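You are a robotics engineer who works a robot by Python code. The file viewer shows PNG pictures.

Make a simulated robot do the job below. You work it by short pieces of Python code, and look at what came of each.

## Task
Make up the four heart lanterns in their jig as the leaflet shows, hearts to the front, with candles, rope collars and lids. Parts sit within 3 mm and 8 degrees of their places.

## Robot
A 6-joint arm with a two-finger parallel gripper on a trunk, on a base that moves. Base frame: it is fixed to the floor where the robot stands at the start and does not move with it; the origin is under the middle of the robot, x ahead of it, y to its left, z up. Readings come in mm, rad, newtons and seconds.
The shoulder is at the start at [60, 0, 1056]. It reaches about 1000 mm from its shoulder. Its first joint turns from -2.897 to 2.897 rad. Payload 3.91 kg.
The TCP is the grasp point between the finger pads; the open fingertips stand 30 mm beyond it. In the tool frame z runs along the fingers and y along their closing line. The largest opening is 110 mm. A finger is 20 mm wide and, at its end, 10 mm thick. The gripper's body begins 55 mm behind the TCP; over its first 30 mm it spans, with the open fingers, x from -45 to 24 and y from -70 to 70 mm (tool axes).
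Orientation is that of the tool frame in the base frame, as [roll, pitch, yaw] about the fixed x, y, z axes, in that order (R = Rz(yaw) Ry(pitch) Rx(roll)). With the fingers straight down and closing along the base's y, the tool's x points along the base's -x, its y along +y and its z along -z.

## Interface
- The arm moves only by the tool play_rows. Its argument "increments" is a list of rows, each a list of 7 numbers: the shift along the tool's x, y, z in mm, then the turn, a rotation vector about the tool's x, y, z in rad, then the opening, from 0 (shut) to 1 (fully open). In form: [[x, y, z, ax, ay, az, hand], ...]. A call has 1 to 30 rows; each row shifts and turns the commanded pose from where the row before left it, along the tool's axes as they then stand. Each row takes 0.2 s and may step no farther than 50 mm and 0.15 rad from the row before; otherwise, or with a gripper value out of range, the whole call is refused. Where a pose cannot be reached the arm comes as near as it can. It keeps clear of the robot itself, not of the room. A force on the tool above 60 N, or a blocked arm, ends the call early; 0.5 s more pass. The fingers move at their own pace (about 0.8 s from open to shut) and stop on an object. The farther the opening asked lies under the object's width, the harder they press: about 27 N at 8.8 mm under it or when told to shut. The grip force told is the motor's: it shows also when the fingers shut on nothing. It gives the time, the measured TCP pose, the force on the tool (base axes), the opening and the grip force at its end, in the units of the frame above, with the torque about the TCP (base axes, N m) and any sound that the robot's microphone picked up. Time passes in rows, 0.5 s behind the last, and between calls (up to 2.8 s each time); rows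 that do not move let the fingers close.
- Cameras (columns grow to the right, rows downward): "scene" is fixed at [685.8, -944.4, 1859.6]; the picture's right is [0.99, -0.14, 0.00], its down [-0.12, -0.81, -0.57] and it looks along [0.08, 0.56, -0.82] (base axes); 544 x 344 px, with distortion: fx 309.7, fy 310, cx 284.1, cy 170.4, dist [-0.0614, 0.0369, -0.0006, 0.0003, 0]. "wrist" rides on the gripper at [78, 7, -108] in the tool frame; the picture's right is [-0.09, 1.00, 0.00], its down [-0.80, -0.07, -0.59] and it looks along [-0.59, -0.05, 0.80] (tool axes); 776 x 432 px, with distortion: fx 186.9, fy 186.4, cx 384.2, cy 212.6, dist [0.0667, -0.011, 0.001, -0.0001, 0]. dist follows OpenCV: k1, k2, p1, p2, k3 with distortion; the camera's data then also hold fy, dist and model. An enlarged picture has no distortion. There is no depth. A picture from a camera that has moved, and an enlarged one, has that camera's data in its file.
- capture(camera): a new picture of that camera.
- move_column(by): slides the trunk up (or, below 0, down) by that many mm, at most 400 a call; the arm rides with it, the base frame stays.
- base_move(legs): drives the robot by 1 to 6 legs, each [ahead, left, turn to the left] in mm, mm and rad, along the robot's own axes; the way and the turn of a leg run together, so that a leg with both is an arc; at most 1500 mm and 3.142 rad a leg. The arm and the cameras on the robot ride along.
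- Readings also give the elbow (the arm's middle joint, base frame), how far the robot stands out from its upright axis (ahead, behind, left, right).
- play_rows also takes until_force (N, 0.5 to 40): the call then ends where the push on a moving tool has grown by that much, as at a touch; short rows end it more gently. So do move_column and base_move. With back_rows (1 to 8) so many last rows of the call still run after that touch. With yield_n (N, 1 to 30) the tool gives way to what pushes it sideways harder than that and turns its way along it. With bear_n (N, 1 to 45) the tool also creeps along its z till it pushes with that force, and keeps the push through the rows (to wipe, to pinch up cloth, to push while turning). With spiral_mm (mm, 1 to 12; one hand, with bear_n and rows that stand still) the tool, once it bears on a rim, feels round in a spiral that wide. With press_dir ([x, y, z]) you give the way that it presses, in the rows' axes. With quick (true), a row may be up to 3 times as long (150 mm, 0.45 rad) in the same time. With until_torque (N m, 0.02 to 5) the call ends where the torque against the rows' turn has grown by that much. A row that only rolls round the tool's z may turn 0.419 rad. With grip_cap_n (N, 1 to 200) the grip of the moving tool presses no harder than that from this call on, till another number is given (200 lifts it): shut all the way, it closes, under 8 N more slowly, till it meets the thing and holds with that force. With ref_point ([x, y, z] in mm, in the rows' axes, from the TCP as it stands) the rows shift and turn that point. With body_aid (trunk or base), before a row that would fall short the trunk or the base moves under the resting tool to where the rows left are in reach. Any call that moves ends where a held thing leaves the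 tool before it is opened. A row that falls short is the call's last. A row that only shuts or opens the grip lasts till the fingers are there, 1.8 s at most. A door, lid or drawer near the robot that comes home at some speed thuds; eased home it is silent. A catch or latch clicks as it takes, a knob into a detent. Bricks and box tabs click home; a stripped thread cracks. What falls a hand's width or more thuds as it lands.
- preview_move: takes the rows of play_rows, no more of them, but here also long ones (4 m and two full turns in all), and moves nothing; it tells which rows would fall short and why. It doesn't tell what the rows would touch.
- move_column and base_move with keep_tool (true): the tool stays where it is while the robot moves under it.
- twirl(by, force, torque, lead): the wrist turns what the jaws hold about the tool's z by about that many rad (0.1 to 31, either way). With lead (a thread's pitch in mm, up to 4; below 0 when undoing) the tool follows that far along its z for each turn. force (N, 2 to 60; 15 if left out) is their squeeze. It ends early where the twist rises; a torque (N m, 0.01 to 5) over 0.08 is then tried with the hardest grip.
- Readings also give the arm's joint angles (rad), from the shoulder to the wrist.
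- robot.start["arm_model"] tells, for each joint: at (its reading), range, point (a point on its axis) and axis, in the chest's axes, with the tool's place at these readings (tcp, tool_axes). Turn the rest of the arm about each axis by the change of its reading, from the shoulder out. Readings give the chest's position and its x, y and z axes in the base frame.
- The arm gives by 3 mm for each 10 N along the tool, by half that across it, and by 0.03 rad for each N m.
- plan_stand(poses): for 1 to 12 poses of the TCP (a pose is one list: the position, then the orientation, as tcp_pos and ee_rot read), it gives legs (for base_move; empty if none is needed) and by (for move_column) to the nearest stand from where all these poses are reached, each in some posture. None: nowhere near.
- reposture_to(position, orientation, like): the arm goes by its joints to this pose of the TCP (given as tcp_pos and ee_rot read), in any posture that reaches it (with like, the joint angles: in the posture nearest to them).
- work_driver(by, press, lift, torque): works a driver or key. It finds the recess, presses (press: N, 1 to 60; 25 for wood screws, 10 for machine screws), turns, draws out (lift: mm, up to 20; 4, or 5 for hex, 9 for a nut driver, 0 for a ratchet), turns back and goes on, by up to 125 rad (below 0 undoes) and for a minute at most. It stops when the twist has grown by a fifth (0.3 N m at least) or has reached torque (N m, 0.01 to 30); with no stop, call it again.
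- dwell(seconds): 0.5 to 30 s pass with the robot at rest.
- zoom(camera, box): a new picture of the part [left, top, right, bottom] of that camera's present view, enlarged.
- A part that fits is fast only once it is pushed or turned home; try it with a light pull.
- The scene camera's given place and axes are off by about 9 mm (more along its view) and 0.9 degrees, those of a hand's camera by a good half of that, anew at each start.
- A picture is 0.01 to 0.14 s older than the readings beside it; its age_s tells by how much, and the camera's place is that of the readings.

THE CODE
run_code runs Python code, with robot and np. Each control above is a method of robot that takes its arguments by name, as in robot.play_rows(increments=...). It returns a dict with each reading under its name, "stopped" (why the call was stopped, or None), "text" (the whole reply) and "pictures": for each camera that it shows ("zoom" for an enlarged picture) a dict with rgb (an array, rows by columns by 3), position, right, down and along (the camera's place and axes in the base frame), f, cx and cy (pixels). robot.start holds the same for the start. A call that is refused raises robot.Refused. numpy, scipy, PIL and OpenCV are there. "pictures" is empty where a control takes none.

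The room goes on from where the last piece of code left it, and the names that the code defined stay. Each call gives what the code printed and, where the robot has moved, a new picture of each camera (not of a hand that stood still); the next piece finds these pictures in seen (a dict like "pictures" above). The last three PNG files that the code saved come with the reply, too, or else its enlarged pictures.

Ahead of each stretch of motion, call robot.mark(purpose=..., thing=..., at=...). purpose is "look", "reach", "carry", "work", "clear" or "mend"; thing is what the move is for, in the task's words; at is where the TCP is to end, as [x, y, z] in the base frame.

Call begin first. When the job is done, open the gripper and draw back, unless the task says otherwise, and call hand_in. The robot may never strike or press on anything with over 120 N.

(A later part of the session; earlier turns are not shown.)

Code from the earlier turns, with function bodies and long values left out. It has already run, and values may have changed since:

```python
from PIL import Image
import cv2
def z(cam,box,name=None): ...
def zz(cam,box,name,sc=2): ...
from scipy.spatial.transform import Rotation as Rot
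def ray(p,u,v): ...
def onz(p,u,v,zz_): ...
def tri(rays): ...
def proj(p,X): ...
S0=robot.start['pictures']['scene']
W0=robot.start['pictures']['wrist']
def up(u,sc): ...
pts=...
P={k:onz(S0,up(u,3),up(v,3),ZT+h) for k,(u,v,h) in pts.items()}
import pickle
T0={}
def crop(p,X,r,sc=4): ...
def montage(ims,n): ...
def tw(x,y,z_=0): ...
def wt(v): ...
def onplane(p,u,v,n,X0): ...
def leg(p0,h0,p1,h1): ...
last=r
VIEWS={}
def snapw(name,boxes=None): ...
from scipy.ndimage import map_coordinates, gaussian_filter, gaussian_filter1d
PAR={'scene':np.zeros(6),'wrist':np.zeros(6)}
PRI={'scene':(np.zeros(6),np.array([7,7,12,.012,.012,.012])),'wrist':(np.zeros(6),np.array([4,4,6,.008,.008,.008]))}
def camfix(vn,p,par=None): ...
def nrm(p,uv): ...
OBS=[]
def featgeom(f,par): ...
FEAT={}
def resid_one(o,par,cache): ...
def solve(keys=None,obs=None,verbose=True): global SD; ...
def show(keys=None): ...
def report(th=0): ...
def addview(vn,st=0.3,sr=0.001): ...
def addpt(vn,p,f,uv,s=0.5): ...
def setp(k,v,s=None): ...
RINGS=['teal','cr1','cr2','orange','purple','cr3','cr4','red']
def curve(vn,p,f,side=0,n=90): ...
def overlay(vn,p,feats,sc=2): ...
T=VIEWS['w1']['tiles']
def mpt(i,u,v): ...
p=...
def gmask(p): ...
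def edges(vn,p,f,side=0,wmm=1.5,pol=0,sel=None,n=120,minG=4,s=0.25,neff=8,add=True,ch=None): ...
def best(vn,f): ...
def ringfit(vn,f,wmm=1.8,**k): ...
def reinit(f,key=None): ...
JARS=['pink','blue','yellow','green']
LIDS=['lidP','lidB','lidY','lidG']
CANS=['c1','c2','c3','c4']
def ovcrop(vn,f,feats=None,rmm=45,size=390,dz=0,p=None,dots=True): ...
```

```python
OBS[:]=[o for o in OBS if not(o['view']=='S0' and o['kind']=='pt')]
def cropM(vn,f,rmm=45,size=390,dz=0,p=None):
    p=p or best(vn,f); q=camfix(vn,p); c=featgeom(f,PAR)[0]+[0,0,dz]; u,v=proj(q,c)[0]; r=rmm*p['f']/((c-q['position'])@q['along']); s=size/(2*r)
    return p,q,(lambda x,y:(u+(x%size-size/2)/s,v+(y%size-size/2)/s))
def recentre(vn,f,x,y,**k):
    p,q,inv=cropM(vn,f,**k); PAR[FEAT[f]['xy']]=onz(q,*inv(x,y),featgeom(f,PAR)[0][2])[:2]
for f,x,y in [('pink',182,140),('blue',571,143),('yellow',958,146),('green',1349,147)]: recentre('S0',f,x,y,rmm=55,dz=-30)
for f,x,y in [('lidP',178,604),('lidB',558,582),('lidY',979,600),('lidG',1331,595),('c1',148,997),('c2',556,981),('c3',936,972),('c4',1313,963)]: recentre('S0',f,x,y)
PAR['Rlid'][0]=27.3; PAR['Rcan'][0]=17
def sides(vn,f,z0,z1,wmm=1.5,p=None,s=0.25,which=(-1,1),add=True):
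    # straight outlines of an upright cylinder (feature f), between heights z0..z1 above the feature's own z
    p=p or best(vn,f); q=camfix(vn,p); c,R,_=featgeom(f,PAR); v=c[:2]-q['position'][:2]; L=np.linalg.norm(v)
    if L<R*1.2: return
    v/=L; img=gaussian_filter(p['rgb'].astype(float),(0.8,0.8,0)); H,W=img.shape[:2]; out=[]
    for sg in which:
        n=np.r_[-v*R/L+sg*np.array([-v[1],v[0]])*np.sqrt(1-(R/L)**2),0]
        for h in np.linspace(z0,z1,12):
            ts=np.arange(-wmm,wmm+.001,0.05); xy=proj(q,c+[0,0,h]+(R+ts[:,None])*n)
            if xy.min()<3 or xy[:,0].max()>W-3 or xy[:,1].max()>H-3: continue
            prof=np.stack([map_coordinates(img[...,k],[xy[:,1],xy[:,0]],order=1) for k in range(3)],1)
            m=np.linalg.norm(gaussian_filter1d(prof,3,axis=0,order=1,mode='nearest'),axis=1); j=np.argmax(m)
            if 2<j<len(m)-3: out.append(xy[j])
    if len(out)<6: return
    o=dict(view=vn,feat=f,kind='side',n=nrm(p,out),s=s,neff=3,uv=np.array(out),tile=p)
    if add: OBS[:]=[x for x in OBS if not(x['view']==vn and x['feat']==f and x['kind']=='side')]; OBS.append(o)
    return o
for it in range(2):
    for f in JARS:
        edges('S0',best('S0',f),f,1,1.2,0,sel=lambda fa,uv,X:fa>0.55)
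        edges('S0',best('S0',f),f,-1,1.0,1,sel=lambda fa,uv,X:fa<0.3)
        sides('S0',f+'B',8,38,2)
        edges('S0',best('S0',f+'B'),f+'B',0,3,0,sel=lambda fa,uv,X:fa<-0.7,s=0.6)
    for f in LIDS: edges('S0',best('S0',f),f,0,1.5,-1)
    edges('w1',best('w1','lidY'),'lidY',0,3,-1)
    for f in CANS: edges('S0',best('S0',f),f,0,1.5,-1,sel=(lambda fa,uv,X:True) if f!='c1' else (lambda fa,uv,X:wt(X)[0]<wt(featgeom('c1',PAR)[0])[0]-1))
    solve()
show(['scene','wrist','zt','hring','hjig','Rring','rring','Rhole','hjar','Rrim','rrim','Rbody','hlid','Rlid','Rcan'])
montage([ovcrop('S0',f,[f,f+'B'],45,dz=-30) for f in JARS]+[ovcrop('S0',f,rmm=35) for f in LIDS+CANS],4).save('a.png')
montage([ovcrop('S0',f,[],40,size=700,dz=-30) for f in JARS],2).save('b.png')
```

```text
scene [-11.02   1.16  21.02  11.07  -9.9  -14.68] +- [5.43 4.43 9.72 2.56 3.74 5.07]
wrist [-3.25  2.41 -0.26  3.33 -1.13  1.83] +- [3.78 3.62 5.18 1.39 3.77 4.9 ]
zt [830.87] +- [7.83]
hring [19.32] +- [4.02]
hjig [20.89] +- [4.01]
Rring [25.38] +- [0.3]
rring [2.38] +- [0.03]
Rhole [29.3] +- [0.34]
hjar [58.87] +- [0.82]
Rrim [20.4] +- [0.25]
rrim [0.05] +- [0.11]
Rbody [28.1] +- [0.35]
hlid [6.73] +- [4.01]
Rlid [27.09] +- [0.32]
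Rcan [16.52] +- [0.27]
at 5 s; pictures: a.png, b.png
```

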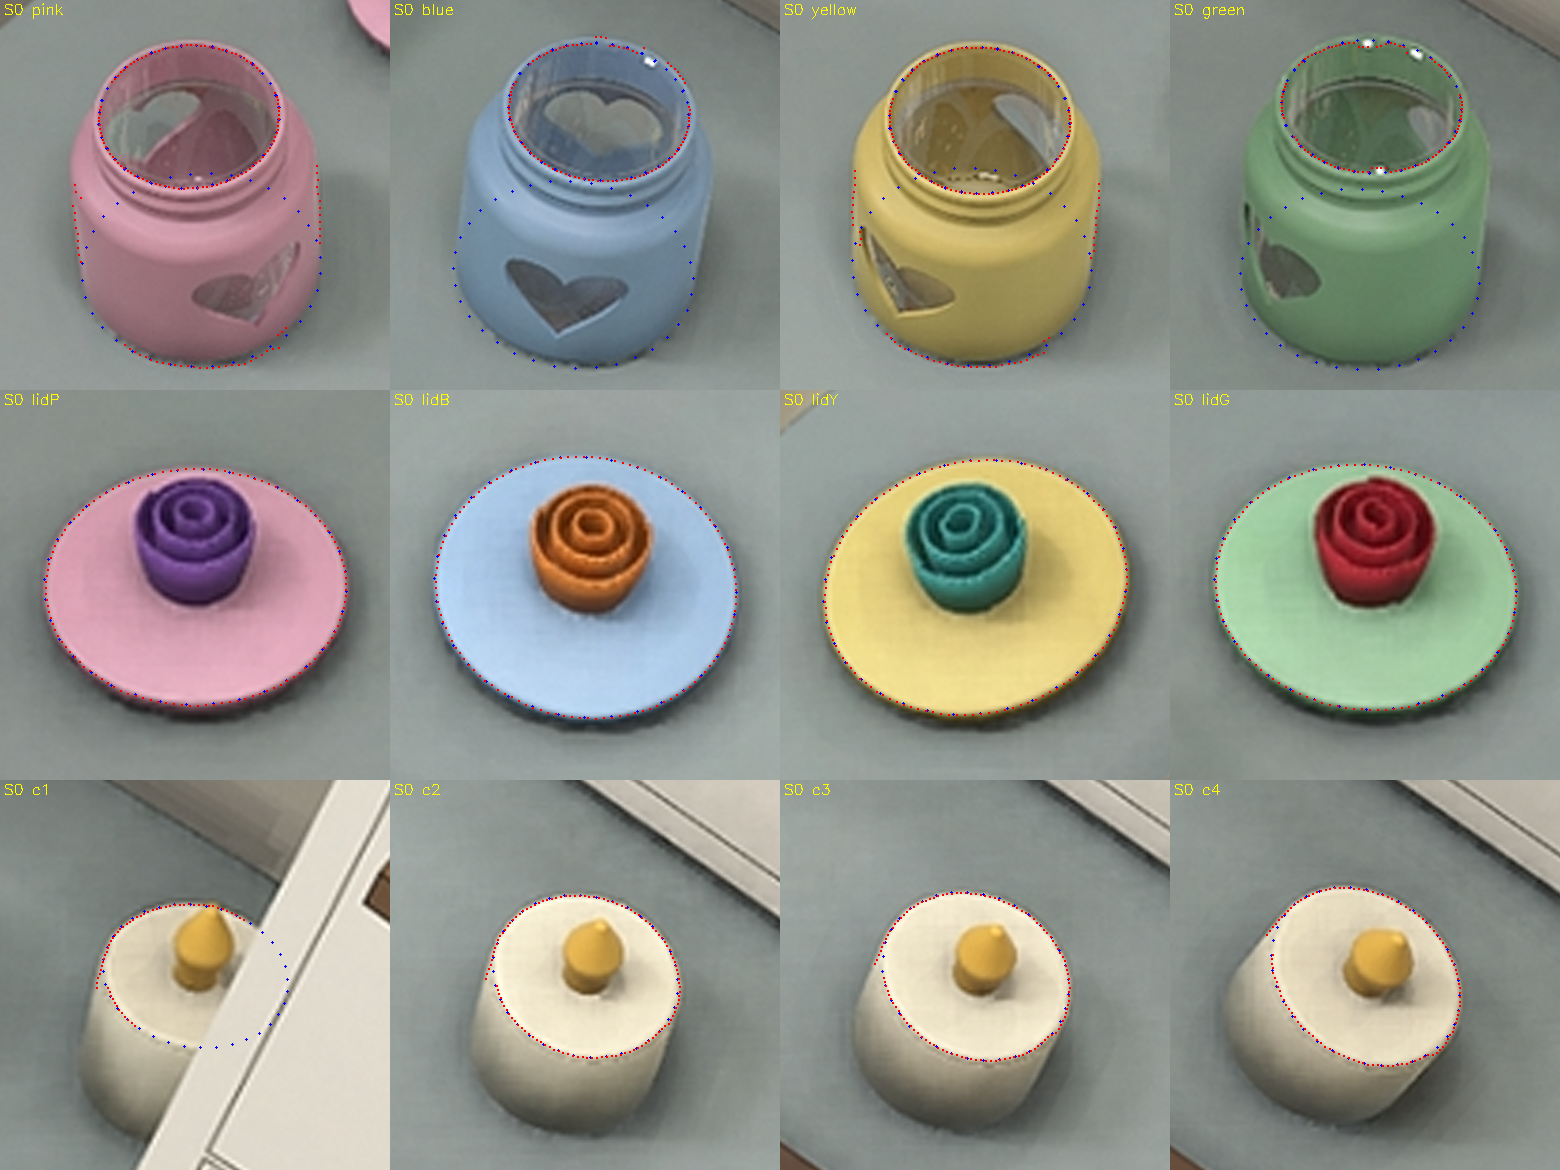

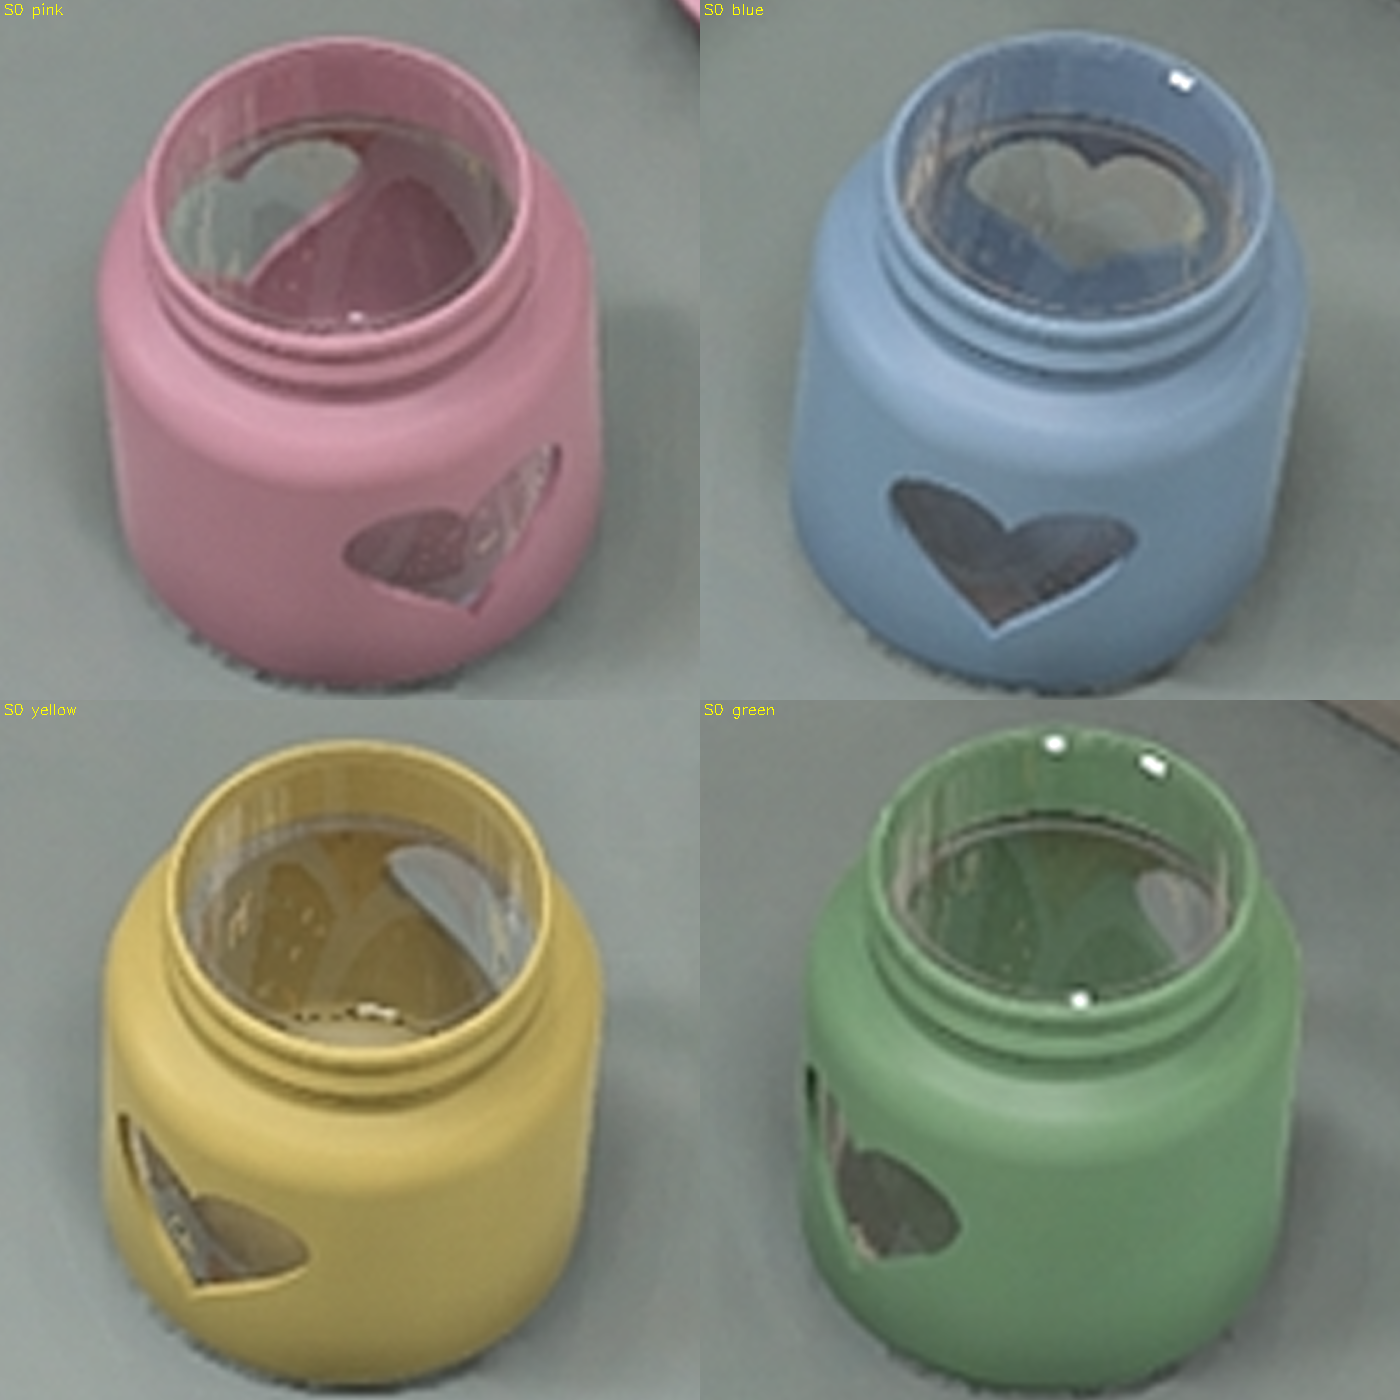

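```python
def oncyl(q,u,v,c,R):
    o,d=ray(q,u,v); a=d[:2]@d[:2]; w=o[:2]-c[:2]; b=w@d[:2]; t=(-b-np.sqrt(max(0,b*b-a*(w@w-R*R))))/a; return o+t*d
def jigdir():
    a=PAR['h3']-PAR['h1']+PAR['h4']-PAR['h2']; return np.arctan2(a[1],a[0])
def heart(vn,f,xys,**k):
    p,q,inv=cropM(vn,f,**k); c=featgeom(f,PAR)[0]; out=[]
    for x,y in xys:
        X=oncyl(q,*inv(x,y),c,PAR['Rbody'][0]); a=np.arctan2(X[1]-c[1],X[0]-c[0]); out.append(a)
        print(f,'angle from jig front %.1f'%np.degrees((a-(jigdir()-np.pi/2)+np.pi)%(2*np.pi)-np.pi),'h below rim %.1f'%(c[2]-X[2]))
    return np.mean(out)
print(np.degrees(jigdir()))
HA={}
for f,xy in {'pink':[(474,615),(471,521)],'blue':[(995,634),(1006,532)],'yellow':[(193,1296),(190,1203)],'green':[(858,1268),(855,1157)]}.items(): HA[f]=heart('S0',f,xy,rmm=40,size=700,dz=-30)
for k in JARS+['h1','h2','h3','h4']: print(k,PAR[k],wt(np.r_[PAR[k],0]))
```

```text
-47.747097594897156
pink angle from jig front 70.9 h below rim 48.1
pink angle from jig front 71.7 h below rim 30.0
blue angle from jig front 27.4 h below rim 47.7
blue angle from jig front 26.3 h below rim 29.1
yellow angle from jig front 1.1 h below rim 48.2
yellow angle from jig front -0.7 h below rim 30.0
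green angle from jig front -10.2 h below rim 47.4
green angle from jig front -13.1 h below rim 29.6
pink [ 695.6 -196. ] [ 70.3 231.5   0. ]
blue [ 930.5 -150.9] [192.  437.4   0. ]
yellow [ 805.  -259.6] [190.3 271.4   0. ]
green [857.7 -60.9] [ 76.3 442.4   0. ]
h1 [ 619.1 -361.9] [144.   64.3   0. ]
h2 [ 702.3 -365.8] [202.  124.1   0. ]
h3 [ 698.4 -449.2] [261.9  66.    0. ]
h4 [ 781.6 -453.1] [319.9 125.8   0. ]
at 5 s; pictures: none, as the robot has not moved
```

```python
from scipy.interpolate import CubicSpline, PchipInterpolator
from scipy.spatial.transform import Slerp
def Rdown(yaw): return Rot.from_euler('xyz',[np.pi,0,yaw])
def front(): return jigdir()-np.pi/2
def cur(): return np.array(last['tcp_pos'],float),Rot.from_euler('xyz',last['ee_rot'])
HAND=110.
def smoothpath(ptsl,rad=40):
    # polyline with rounded corners
    ptsl=[np.array(p,float) for p in ptsl]; out=[ptsl[0]]
    for i in range(1,len(ptsl)-1):
        a,b,c=ptsl[i-1],ptsl[i],ptsl[i+1]; la=np.linalg.norm(a-b); lc=np.linalg.norm(c-b)
        if la<1e-6 or lc<1e-6: continue
        r_=rad[i-1] if hasattr(rad,'__len__') else rad
        ra=min(r_,la*(1 if i==1 else .5)); rc=min(r_,lc*(1 if i==len(ptsl)-2 else .5))
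        p0=b+(a-b)/la*ra; p2=b+(c-b)/lc*rc
        for t in np.linspace(0,1,15): out.append((1-t)**2*p0+2*t*(1-t)*b+t*t*p2)
    out.append(ptsl[-1]); out=np.array(out); s=np.r_[0,np.cumsum(np.linalg.norm(np.diff(out,axis=0),axis=1))]
    return out,s
def plan(way,R1=None,hand=None,vmax=42,rad=40,rwin=(0,1),hwin=(0,1),nmin=2,start=None,wmax=0.13):
    p0,R0=start or cur(); R1=R0 if R1 is None else R1; h1=HAND if hand is None else hand
    path,s=smoothpath([p0]+list(way),rad); L=s[-1]; rv=(R0.inv()*R1).as_rotvec()
    for n in range(nmin,200):
        t=np.arange(n+1)/n; a=min(0.5,2.5/n)
        tt=np.linspace(0,1,400); v=np.minimum(1,np.minimum(tt,1-tt)/a); u=np.cumsum(v); u=(u-u[0])/(u[-1]-u[0]); u=np.interp(t,tt,u)
        X=np.stack([np.interp(u*L,s,path[:,k]) for k in range(3)],1) if L>1e-6 else np.repeat(p0[None],n+1,0)
        w=np.clip((u-rwin[0])/(rwin[1]-rwin[0]),0,1); w=0.5*w+0.5*(3*w*w-2*w**3)
        if np.linalg.norm(np.diff(X,axis=0),axis=1).max()<=vmax and np.diff(w).max()*np.linalg.norm(rv)<=wmax: break
    Rs=[R0*Rot.from_rotvec(rv*x) for x in w]; hh=HAND+(h1-HAND)*np.clip((u-hwin[0])/(hwin[1]-hwin[0]),0,1)
    rows=[list(Rs[i].inv().apply(X[i+1]-X[i]))+list((Rs[i].inv()*Rs[i+1]).as_rotvec())+[float(np.clip(hh[i+1]/110,0,1))] for i in range(n)]
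    return [[float(x) for x in r_] for r_ in rows],X,Rs
def brief(r):
    print('t',r['t'],'tcp',r['tcp_pos'],'rot',r['ee_rot'],'F',r['contact_force'],'T',r['ft_torque'],'open',r['opening'],'grip',r['gripper_force'],'stopped',r['stopped'],*[l for l in r['text'].split('\n') if 'sound' in l.lower() or 'mean' in l.lower()])
def play(rows,**k):
    global last,HAND
    for i in range(0,len(rows),30):
        last=robot.play_rows(increments=rows[i:i+30],**k); HAND=rows[min(i+30,len(rows))-1][6]*110
        if last['stopped']: break
    brief(last); return last
def go(way,R1=None,hand=None,purpose=None,thing=None,kw={},**k):
    rows,X,Rs=plan(way,R1,hand,**k)
    if purpose: robot.mark(purpose=purpose,thing=thing,at=[float(x) for x in way[-1]])
    play(rows,**kw); p,R=cur(); print('   rows',len(rows),'err',p-X[-1],'mrad',(R*Rs[-1].inv()).as_rotvec()*1000)
tgt=np.r_[PAR['pink']+[5,-2],975]
rows,X,Rs=plan([tgt+[0,0,90],tgt],Rdown(HA['pink']),84,rad=120)
print(len(rows),robot.preview_move(increments=rows)['text'])
go([tgt+[0,0,90],tgt],Rdown(HA['pink']),84,'reach','pink jar',rad=120)
print(last['text'])
```

```text
15 every row is in reach
t 8.9 tcp [702.2, -197.6, 975.0] rot [-3.14, 0.001, -1.16] F [0.6, -0.9, -0.1] T [-0.02, -0.04, -0.03] open 84.2 grip 0.0 stopped None
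   rows 15 err [1.6 0.4 0. ] mrad [ 1.6 -1.1 -0.1]
t: 8.9
tcp_pos: [702.2, -197.6, 975.0]
ee_rot: [-3.14, 0.001, -1.16]
contact_force: [0.6, -0.9, -0.1]
ft_torque: [-0.02, -0.04, -0.03]
opening: 84.2
gripper_force: 0.0
joint angles: [-0.518, 0.658, 0.0, 1.515, 0.0, 0.967, -0.73]
elbow: [556.7, -436.1, 1424.7]
joints allow a turn about the tool's z of: [3.665, -2.269]
trunk travel left (down, up): [-471.0, 69.0]
robot x, y, heading: [439.4, -686.5, 0.73]
stands out: [581.0, 280.0, 300.0, 280.0]
chest position: [440.6, -685.4, 1056.0]
chest axes: [[0.7433, 0.6689, -0.001], [-0.6689, 0.7433, -0.0007], [0.0002, 0.0012, 1.0]]
at 9 s; pictures: scene, wrist
```

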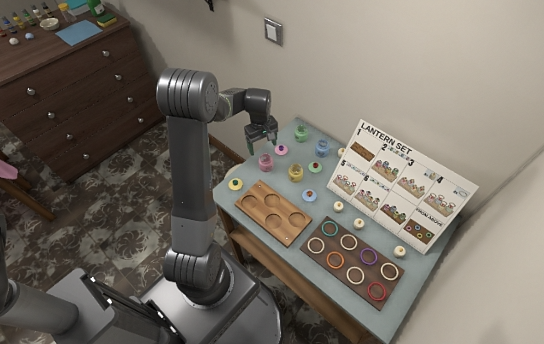

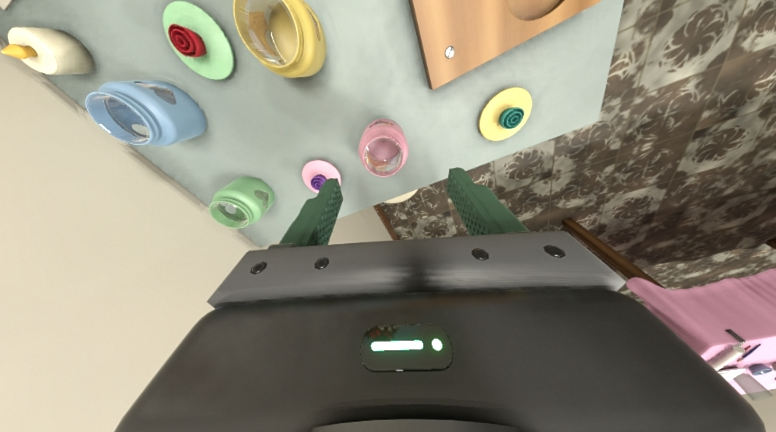

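```python
def boxfor(full,vn,c,rmm,W=776,H=432,minw=130):
    q=camfix(vn,full); c=np.array(c,float)
    if (c-q['position'])@q['along']<20: return None
    C=np.array([c+rmm*np.array(d) for d in [(1,0,0),(-1,0,0),(0,1,0),(0,-1,0),(.7,.7,0),(-.7,.7,0),(.7,-.7,0),(-.7,-.7,0),(0,0,.6),(0,0,-.6)]])
    Xc=(C-q['position']); 
    if (Xc@q['along']).min()<10 or np.abs(Xc@q['right']/(Xc@q['along'])).max()>2.6 or np.abs(Xc@q['down']/(Xc@q['along'])).max()>1.8: return None
    uv=proj(q,C); lo=uv.min(0); hi=uv.max(0); m=(lo+hi)/2
    if not(0<m[0]<W and -10<m[1]<H): return None
    w=max(minw,hi[0]-lo[0],(hi[1]-lo[1])*W/H); w=min(w,W); h=w*H/W
    l=np.clip(m[0]-w/2,0,W-w); t=np.clip(m[1]-h/2,0,H-h)
    return [int(l),int(t),int(l)+int(w),int(t)+int(h)]
def snap(name,feats=(),extra=(),rmm=36):
    full=robot.capture(camera='wrist')['pictures']['wrist']
    VIEWS[name]=dict(cam='wrist',full=full,tiles=[],tcp=np.array(last['tcp_pos']),rot=np.array(last['ee_rot']),opening=last['opening'],by={})
    addview(name); V=VIEWS[name]
    for f in feats:
        c=featgeom(f,PAR)[0]-([0,0,22] if f in JARS else [0,0,0])
        b=boxfor(full,name,c,rmm+(8 if f in JARS else 0))
        if b is None or (b[1]+b[3])/2>275: print('not seen',f); continue
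        p=z('wrist',b); V['tiles'].append(p); V['by'][f]=p
    for b in extra: V['tiles'].append(z('wrist',b))
    pickle.dump(V,open(f'v_{name}.pkl','wb'))
snap('w2',JARS+['lidP','lidY','lidG','c1','jigBL'],extra=[[280,165,410,237],[420,155,550,227],[480,0,640,90],[0,0,200,112]])
montage([overlay('w2',p,list(FEAT),1) for p in VIEWS['w2']['tiles'][:8]],2).save('a.png')
```

```text
at 9 s; pictures: a.png
```

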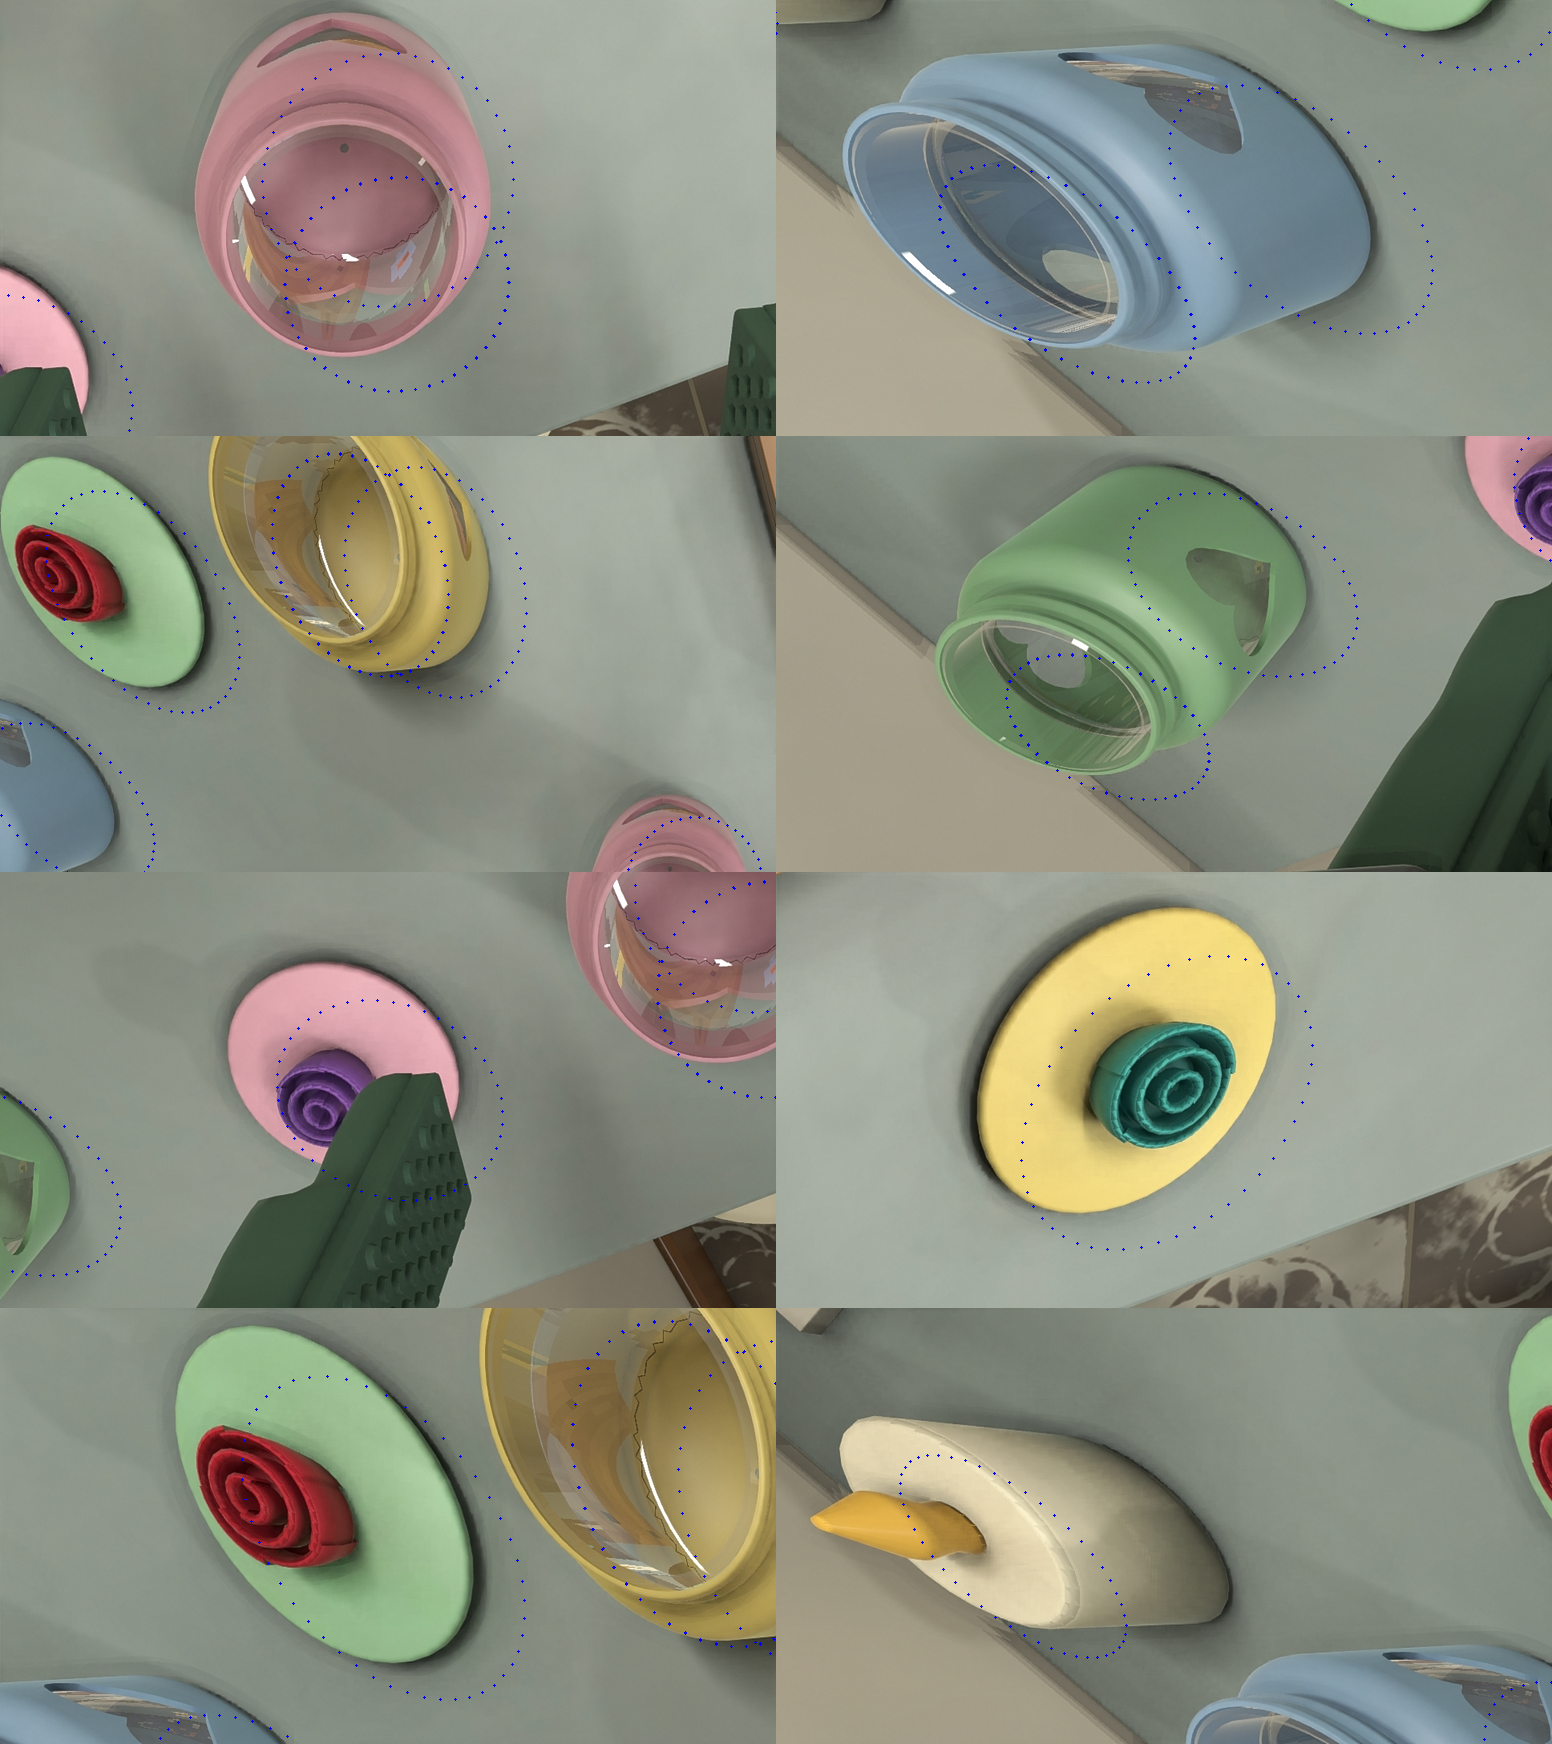

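```python
def best(vn,f):
    if f.rstrip('B') in JARS and f.rstrip('B') in VIEWS[vn].get('by',{}): return VIEWS[vn]['by'][f.rstrip('B')]
    if f in VIEWS[vn].get('by',{}): return VIEWS[vn]['by'][f]
    b=None
    for p in VIEWS[vn]['tiles']:
        H,W=p['rgb'].shape[:2]
        uv=curve(vn,p,f,0,24)[0] if 'R' in FEAT[f] else proj(camfix(vn,p),featgeom(f,PAR)[0])
        m=np.minimum.reduce([uv[:,0],W-uv[:,0],uv[:,1],H-uv[:,1]]); sc=(m>8).mean()*1000+min(m.min(),100)+p['f']/20
        if b is None or sc>b[0]: b=(sc,p)
    return b[1]
def addcirc(vn,p,f,uvs,s=0.7):
    OBS.append(dict(view=vn,feat=f,kind='edge',side=0,n=nrm(p,uvs),s=s,neff=len(uvs),uv=np.array(uvs,float),tile=p))
def ridge(vn,f,wmm=1.5,sel=None,n=120,s=0.25,neff=8,sig=0.45,add=True,p=None):
    p=p or best(vn,f); uv,n2,ppm,X,N=curve(vn,p,f,0,n); H,W=p['rgb'].shape[:2]; img=p['rgb'].astype(float).mean(2); out=[]
    for i in range(n):
        if sel is not None and not sel(0,uv[i],X[i]): continue
        w=max(2.,wmm*ppm[i]); sg=max(0.9,sig*ppm[i]); pad=3*sg
        if not(w+pad<uv[i,0]<W-w-pad and w+pad<uv[i,1]<H-w-pad): continue
        ts=np.arange(-w-pad,w+pad,0.2); tg=np.array([-n2[i,1],n2[i,0]])
        prof=np.mean([map_coordinates(img,(uv[i]+ts[:,None]*n2[i]+o_*tg)[:,::-1].T,order=1) for o_ in (-2,-1,0,1,2)],0)
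        m=-gaussian_filter1d(prof-prof.mean(),sg/0.2,order=2,mode='nearest')*(sg/0.2)**2; ok=np.where(np.abs(ts)<=w)[0]; j=ok[np.argmax(m[ok])]
        if m[j]<1.5 or j in(ok[0],ok[-1]): continue
        out.append(uv[i]+ts[j]*n2[i])
    if len(out)<8: return
    o=dict(view=vn,feat=f,kind='edge',side=0,n=nrm(p,out),s=s,neff=neff*len(out)/n+1,uv=np.array(out),tile=p)
    if add: OBS[:]=[x for x in OBS if not(x['view']==vn and x['feat']==f)]; OBS.append(o)
    return o
for k in JARS: FEAT[k]=dict(xy=k,z=['zt','hjar'],R='Rrim')
PAR.pop('rrim'); PRI.pop('rrim'); PAR['Rrim'][0]=21.0
OBS[:]=[o for o in OBS if o['feat'] not in JARS]
for f in JARS: ridge('S0',f,1.5)
T=VIEWS['w2']['tiles']
def mp(i,l): return [(u-776*(i%2),v-436*(i//2)) for u,v in l]
addcirc('w2',T[0],'pink',mp(0,[(225,237),(340,121),(458,237),(340,353)]))
addcirc('w2',T[1],'blue',mp(1,[(846,160),(903,106),(1124,290),(1072,345)]))
addcirc('w2',T[3],'green',mp(3,[(939,662),(1005,617),(1155,728),(1092,772)]))
addcirc('w2',T[5],'lidY',mp(5,[(979,1115),(1183,908),(1275,1005),(1072,1212)]))
addcirc('w2',T[6],'lidG',mp(6,[(176,1412),(252,1326),(472,1570),(392,1662)]))
addcirc('w2',T[4],'lidP',mp(4,[(228,1052),(330,963),(458,1075)]))
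solve()
def fingerfree(vn):
    # true where a model point is not hidden by the hand
    V=VIEWS[vn]; Rt=Rot.from_euler('xyz',V['rot']); q=camfix(vn,V['full']); c=Rt.inv().apply(q['position']-V['tcp']); hw=V['opening']/2
    boxes=[((-11.5,hw-1.5,-60),(11.5,hw+11.5,31.5)),((-11.5,-hw-11.5,-60),(11.5,-hw+1.5,31.5)),((-12,hw-1.5,-60),(12,hw+18,8)),((-12,-hw-18,-60),(12,-hw+1.5,8)),((-45,-75,-130),(25,75,-52))]
    def sel(fa,uv,X):
        x=Rt.inv().apply(X-V['tcp']); d=x-c
        for lo,hi in boxes:
            t1=(np.array(lo)-c)/d; t2=(np.array(hi)-c)/d; a=np.minimum(t1,t2).max(); b=np.maximum(t1,t2).min()
            if a<b and a<1 and b>0: return False
        return True
    return sel
for it in range(2):
    ff=fingerfree('w2')
    for f in JARS: ridge('w2',f,1.5,sel=ff); ridge('S0',f,1.2)
    for f in JARS: sides('w2',f+'B',8,38,1.5)
    for f in ['lidP','lidY','lidG']: edges('w2',best('w2',f),f,0,1.5,-1,sel=ff)
    solve()
show(['scene','wrist','v_w1','v_w2','zt','hring','hjig','Rring','rring','Rhole','hjar','Rrim','Rbody','hlid','Rlid','Rcan']); 
montage([ovcrop('w2',f,[f,f+'B'],50,dz=-20) for f in JARS]+[ovcrop('w2',f,rmm=45) for f in ['lidP','lidY','lidG','c1']]+[ovcrop('S0',f,[f,f+'B'],45,dz=-30) for f in JARS],4).save('a.png')
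```

```text
scene [-6.16 -1.99 17.79  7.89 -5.68 -9.9 ] +- [4.26 3.2  6.52 1.35 2.87 4.01]
wrist [-2.99  5.75  7.09  3.07 -5.74  6.33] +- [1.49 2.78 3.72 1.1  2.94 3.93]
v_w1 [ 0.04 -0.02  0.01  0.25  0.13  0.54] +- [0.3  0.3  0.29 0.85 0.9  0.79]
v_w2 [-0.03  0.01 -0.01 -0.05 -0.3  -0.66] +- [0.3  0.3  0.29 0.91 0.84 0.79]
zt [824.98] +- [4.51]
hring [18.13] +- [0.58]
hjig [19.68] +- [0.55]
Rring [25.64] +- [0.13]
rring [2.4] +- [0.02]
Rhole [29.57] +- [0.15]
hjar [59.54] +- [0.47]
Rrim [21.33] +- [0.11]
Rbody [28.34] +- [0.14]
hlid [5.2] +- [0.43]
Rlid [27.39] +- [0.13]
Rcan [16.66] +- [0.19]
at 9 s; pictures: a.png
```

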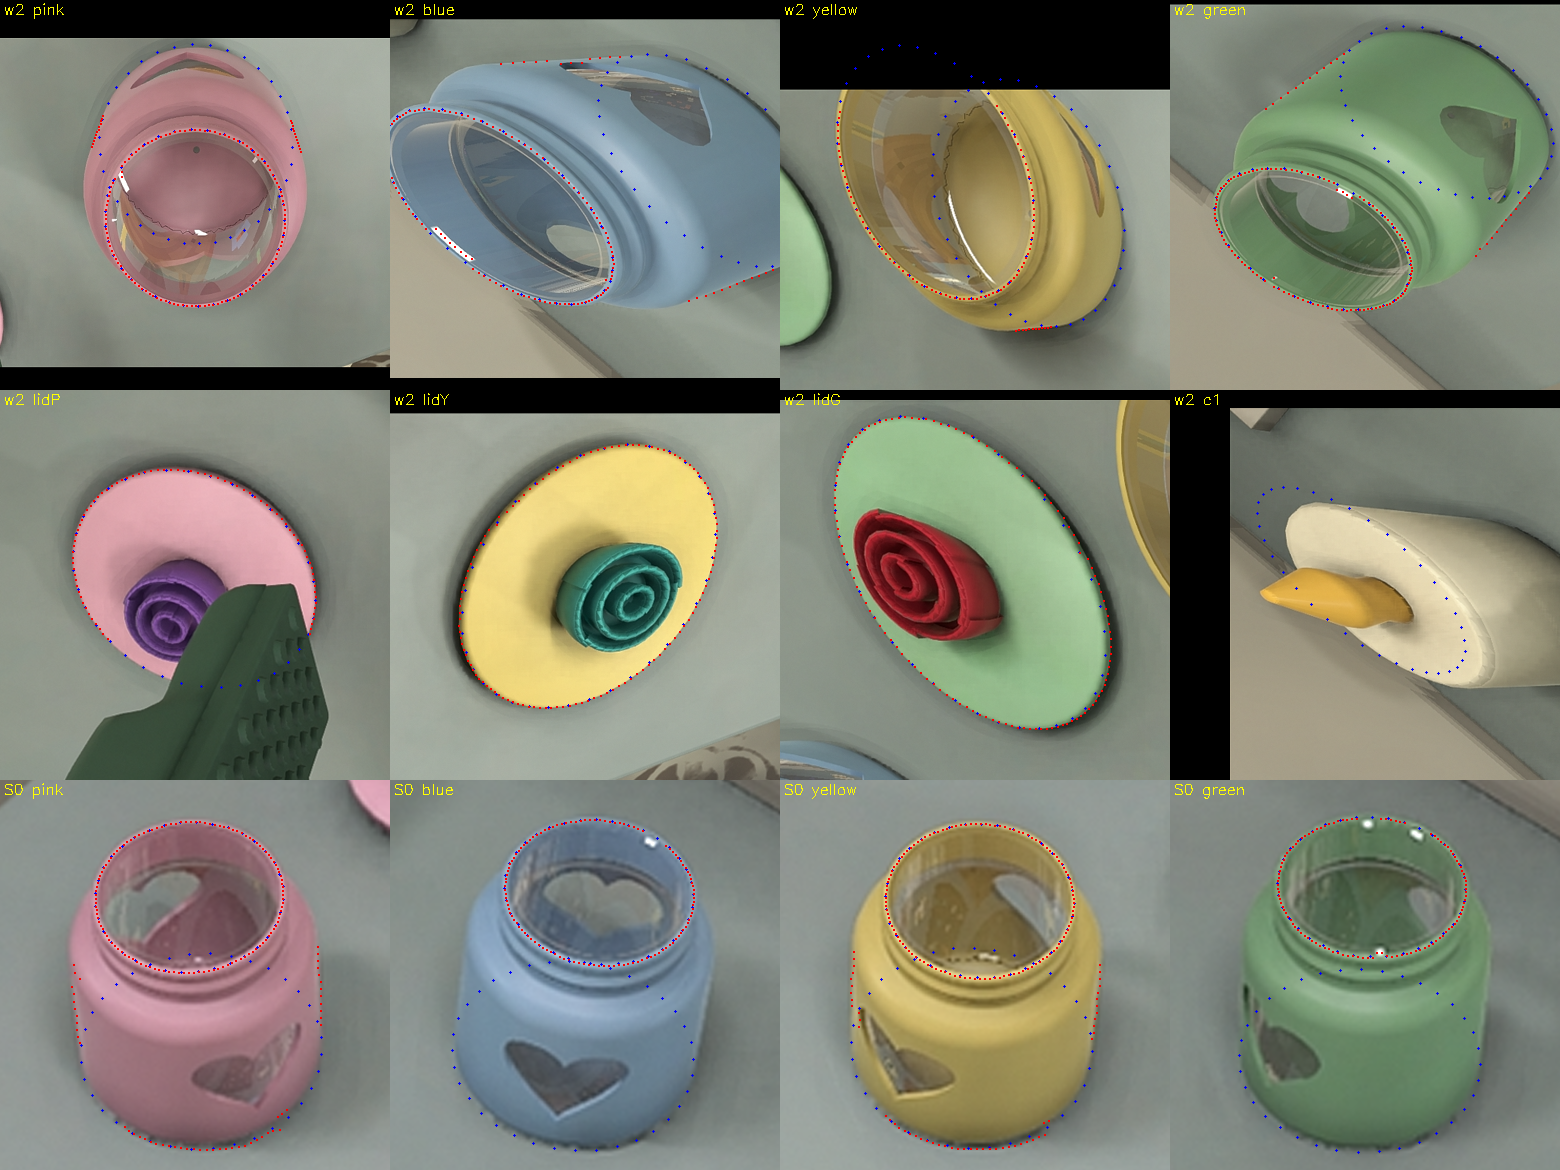

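```python
def toolpt(vn,x):
    V=VIEWS[vn]; return V['tcp']+Rot.from_euler('xyz',V['rot']).apply(x)
def ptcrop(vn,p,X,rpx=80,size=640,marks=()):
    q=camfix(vn,p); u,v=proj(q,X)[0]; s=size/(2*rpx)
    M=np.array([[s,0,size/2-s*u],[0,s,size/2-s*v]]); im=cv2.warpAffine(p['rgb'],M,(size,size),flags=cv2.INTER_CUBIC)
    for m in marks:
        x=M@np.r_[proj(q,m)[0],1]; cv2.drawMarker(im,(int(round(x[0])),int(round(x[1]))),(255,0,0),0,9)
    return Image.fromarray(im),(lambda x,y:(u+(x%size-size/2)/s,v+(y%size-size/2)/s))
FT=[('w1',VIEWS['w1']['tiles'][4],-1),('w1',VIEWS['w1']['tiles'][7],1),('w2',VIEWS['w2']['tiles'][9],-1),('w2',VIEWS['w2']['tiles'][10],1)]
ims=[];INV=[]
for vn,p,sg in FT:
    hw=VIEWS[vn]['opening']/2
    im,inv=ptcrop(vn,p,toolpt(vn,[0,sg*hw,30]),100,700,[toolpt(vn,[x,sg*(hw+d),30]) for x in(-10,10) for d in (0,10)]); ims.append(im.point(lambda v:int(255*(v/255)**0.6)));INV.append(inv)
montage(ims,2).save('a.png')
```

```text
at 9 s; pictures: a.png
```

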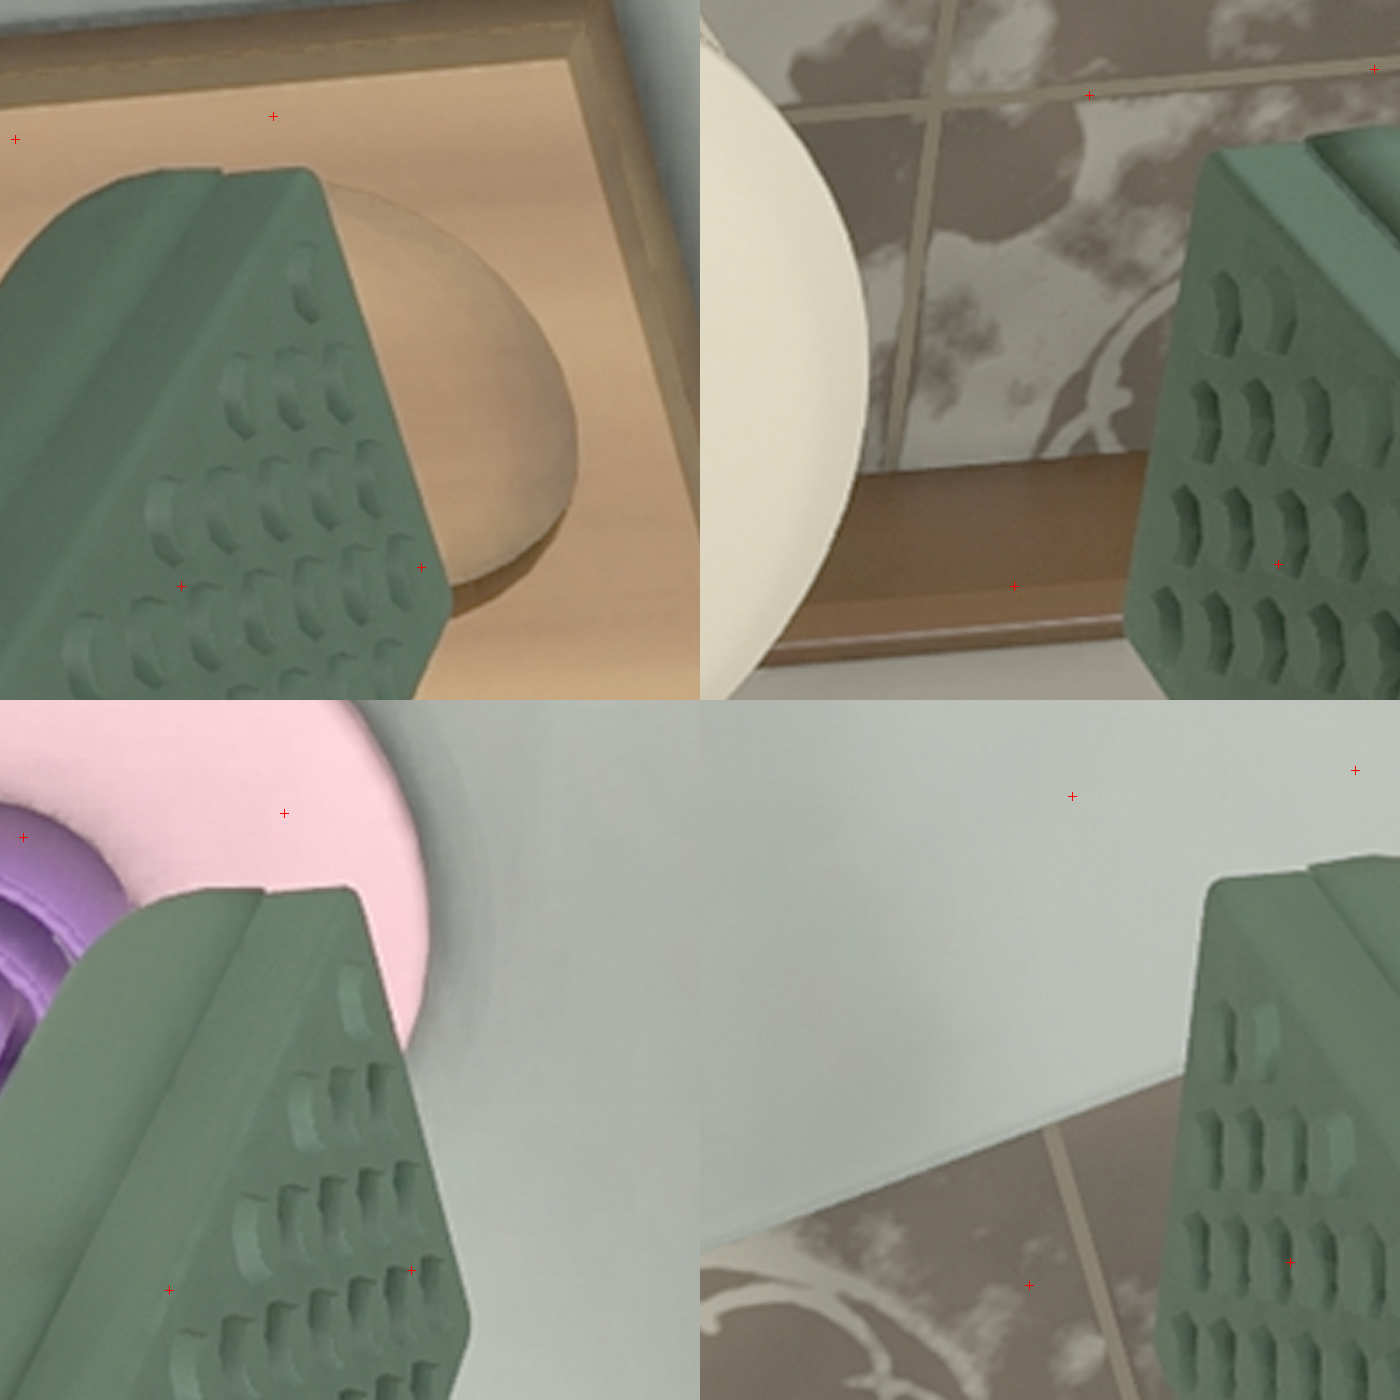

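```python
_res_old=resid_one
def resid_one(o,par,cache):
    if o['kind']!='tool': return _res_old(o,par,cache)
    V=VIEWS[o['view']]; q=camfix(o['view'],V['full'],{'wrist':par['wrist']}); R=np.stack([q['right'],q['down'],q['along']],1)
    fx,fd,fz=par['fing']; X=toolpt(o['view'],[o['sx']*fx,o['sy']*(V['opening']/2+fd),fz]); Xc=R.T@(X-q['position'])
    return (Xc[:2]-o['n'][0,:2]*Xc[2])/o['s']
FEAT['fing']=dict(xy='fing',z=[]); PAR['fing']=np.array([10,0.3,30.]); PRI['fing']=(PAR['fing'].copy(),np.array([.5,.6,.6]))
for (vn,p,sg),inv,cs in zip(FT,INV,[[(316,168),(455,605)],[(1208,151),(1122,628)],[(357,884),(473,1328)],[(1209,878),(1153,1352)]]):
    for sx,c in zip((1,-1),cs): OBS.append(dict(view=vn,feat='fing',kind='tool',sx=sx,sy=sg,n=nrm(p,inv(*c)),s=0.25))
addcirc('w2',T[7],'c1',mp(7,[(841,1450),(875,1418),(1072,1598),(1050,1625)]))
solve(); edges('w2',best('w2','c1'),'c1',0,1.0,-1); solve()
KS=['scene','wrist','fing','zt','hring','hjig','Rring','rring','Rhole','hjar','Rrim','Rbody','hlid','Rlid','hcan','Rcan']
show(KS+['v_w1','v_w2']+JARS+['h1']); report(0.25)
```

```text
scene [  2.51  -0.3   14.25   7.79  -9.78 -16.6 ] +- [1.87 1.7  3.24 1.33 1.51 1.34]
wrist [-6.65  3.05  9.6   2.47 -1.17 -0.01] +- [0.22 0.44 1.33 1.06 1.23 1.34]
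fing [ 9.69  0.39 29.94] +- [0.14 0.42 0.59]
zt [819.34] +- [1.1]
hring [17.92] +- [0.56]
hjig [19.51] +- [0.53]
Rring [25.84] +- [0.06]
rring [2.42] +- [0.02]
Rhole [29.79] +- [0.08]
hjar [59.99] +- [0.39]
Rrim [21.49] +- [0.06]
Rbody [28.55] +- [0.09]
hlid [5.18] +- [0.43]
Rlid [27.59] +- [0.07]
hcan [29.3] +- [0.49]
Rcan [16.85] +- [0.06]
v_w1 [ 0.07  0.1   0.16  0.24 -0.21  0.57] +- [0.3  0.28 0.28 0.84 0.88 0.77]
v_w2 [-0.08 -0.11 -0.15 -0.32 -0.2  -0.52] +- [0.3  0.28 0.28 0.9  0.82 0.78]
pink [ 708.63 -192.76] +- [0.37 0.55]
blue [ 946.92 -146.59] +- [0.84 0.84]
yellow [ 819.74 -256.9 ] +- [0.55 0.73]
green [872.87 -55.56] +- [0.74 0.77]
h1 [ 630.99 -360.01] +- [0.35 0.66]
w1 teal edge -1 120 med|r| 0.26 mean 0.01
w1 cr1 edge -1 120 med|r| 0.25 mean -0.10
w1 purple edge 1 120 med|r| 0.42 mean -0.42
w1 cr3 edge -1 120 med|r| 0.29 mean 0.01
w1 cr4 edge 1 120 med|r| 0.27 mean -0.21
w1 red edge 1 120 med|r| 0.30 mean -0.27
S0 pinkB edge 0 30 med|r| 0.26 mean -0.01
S0 blueB edge 0 29 med|r| 0.61 mean -0.52
S0 greenB side None 24 med|r| 0.41 mean -0.37
S0 greenB edge 0 29 med|r| 0.32 mean -0.07
w1 fing tool None 2 med|r| 0.26 mean 0.26
w1 fing tool None 2 med|r| 0.35 mean 0.35
w1 fing tool None 2 med|r| 0.49 mean 0.49
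w1 fing tool None 2 med|r| 0.54 mean 0.54
w2 fing tool None 2 med|r| 0.50 mean -0.50
w2 fing tool None 2 med|r| 0.47 mean -0.47
w2 fing tool None 2 med|r| 0.40 mean -0.40
w2 fing tool None 2 med|r| 0.39 mean -0.39
at 9 s; pictures: none, as the robot has not moved
```

```python
def handeye(p,tcp,rot):
    Rt=Rot.from_euler('xyz',rot); R=np.stack([p['right'],p['down'],p['along']],1)
    return Rt.inv().apply(np.array(p['position'])-tcp),(Rt.inv()*Rot.from_matrix(R))
np.set_printoptions(precision=2)
he=[handeye(W0,np.array(robot.start['tcp_pos']),robot.start['ee_rot'])]+[handeye(VIEWS[v]['full'],VIEWS[v]['tcp'],VIEWS[v]['rot']) for v in('w1','w2')]
for a,b in he: print(a,(he[0][1].inv()*b).as_rotvec()*1000)
for v in ('w1','w2'): print([t['position'] for t in VIEWS[v]['tiles'][:3]],VIEWS[v]['full']['position'])
for o in OBS:
    if o['kind']=='tool': print(o['view'],o['sx'],o['sy'],resid_one(o,PAR,{})*o['s'])
```

```text
[  78.59    5.51 -107.68] [0. 0. 0.]
[  78.91    6.53 -108.83] [-2.04  0.62  0.79]
[  77.8     7.26 -109.39] [-0.25  0.93  2.6 ]
[array([ 348.5, -373.7, 1237.8]), array([ 348.5, -373.7, 1237.8]), array([ 348.5, -373.7, 1237.8])] [ 348.5 -373.7 1237.8]
[array([ 726.5, -272. , 1084.3]), array([ 726.5, -272. , 1084.3]), array([ 726.5, -272. , 1084.3])] [ 726.5 -272.  1084.3]
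w1 1 -1 [0.3  0.22]
w1 -1 -1 [0.31 0.38]
w1 1 1 [0.3  0.68]
w1 -1 1 [0.29 0.8 ]
w2 1 -1 [-0.52 -0.48]
w2 -1 -1 [-0.53 -0.4 ]
w2 1 1 [-0.5  -0.31]
w2 -1 1 [-0.53 -0.24]
at 9 s; pictures: none, as the robot has not moved
```

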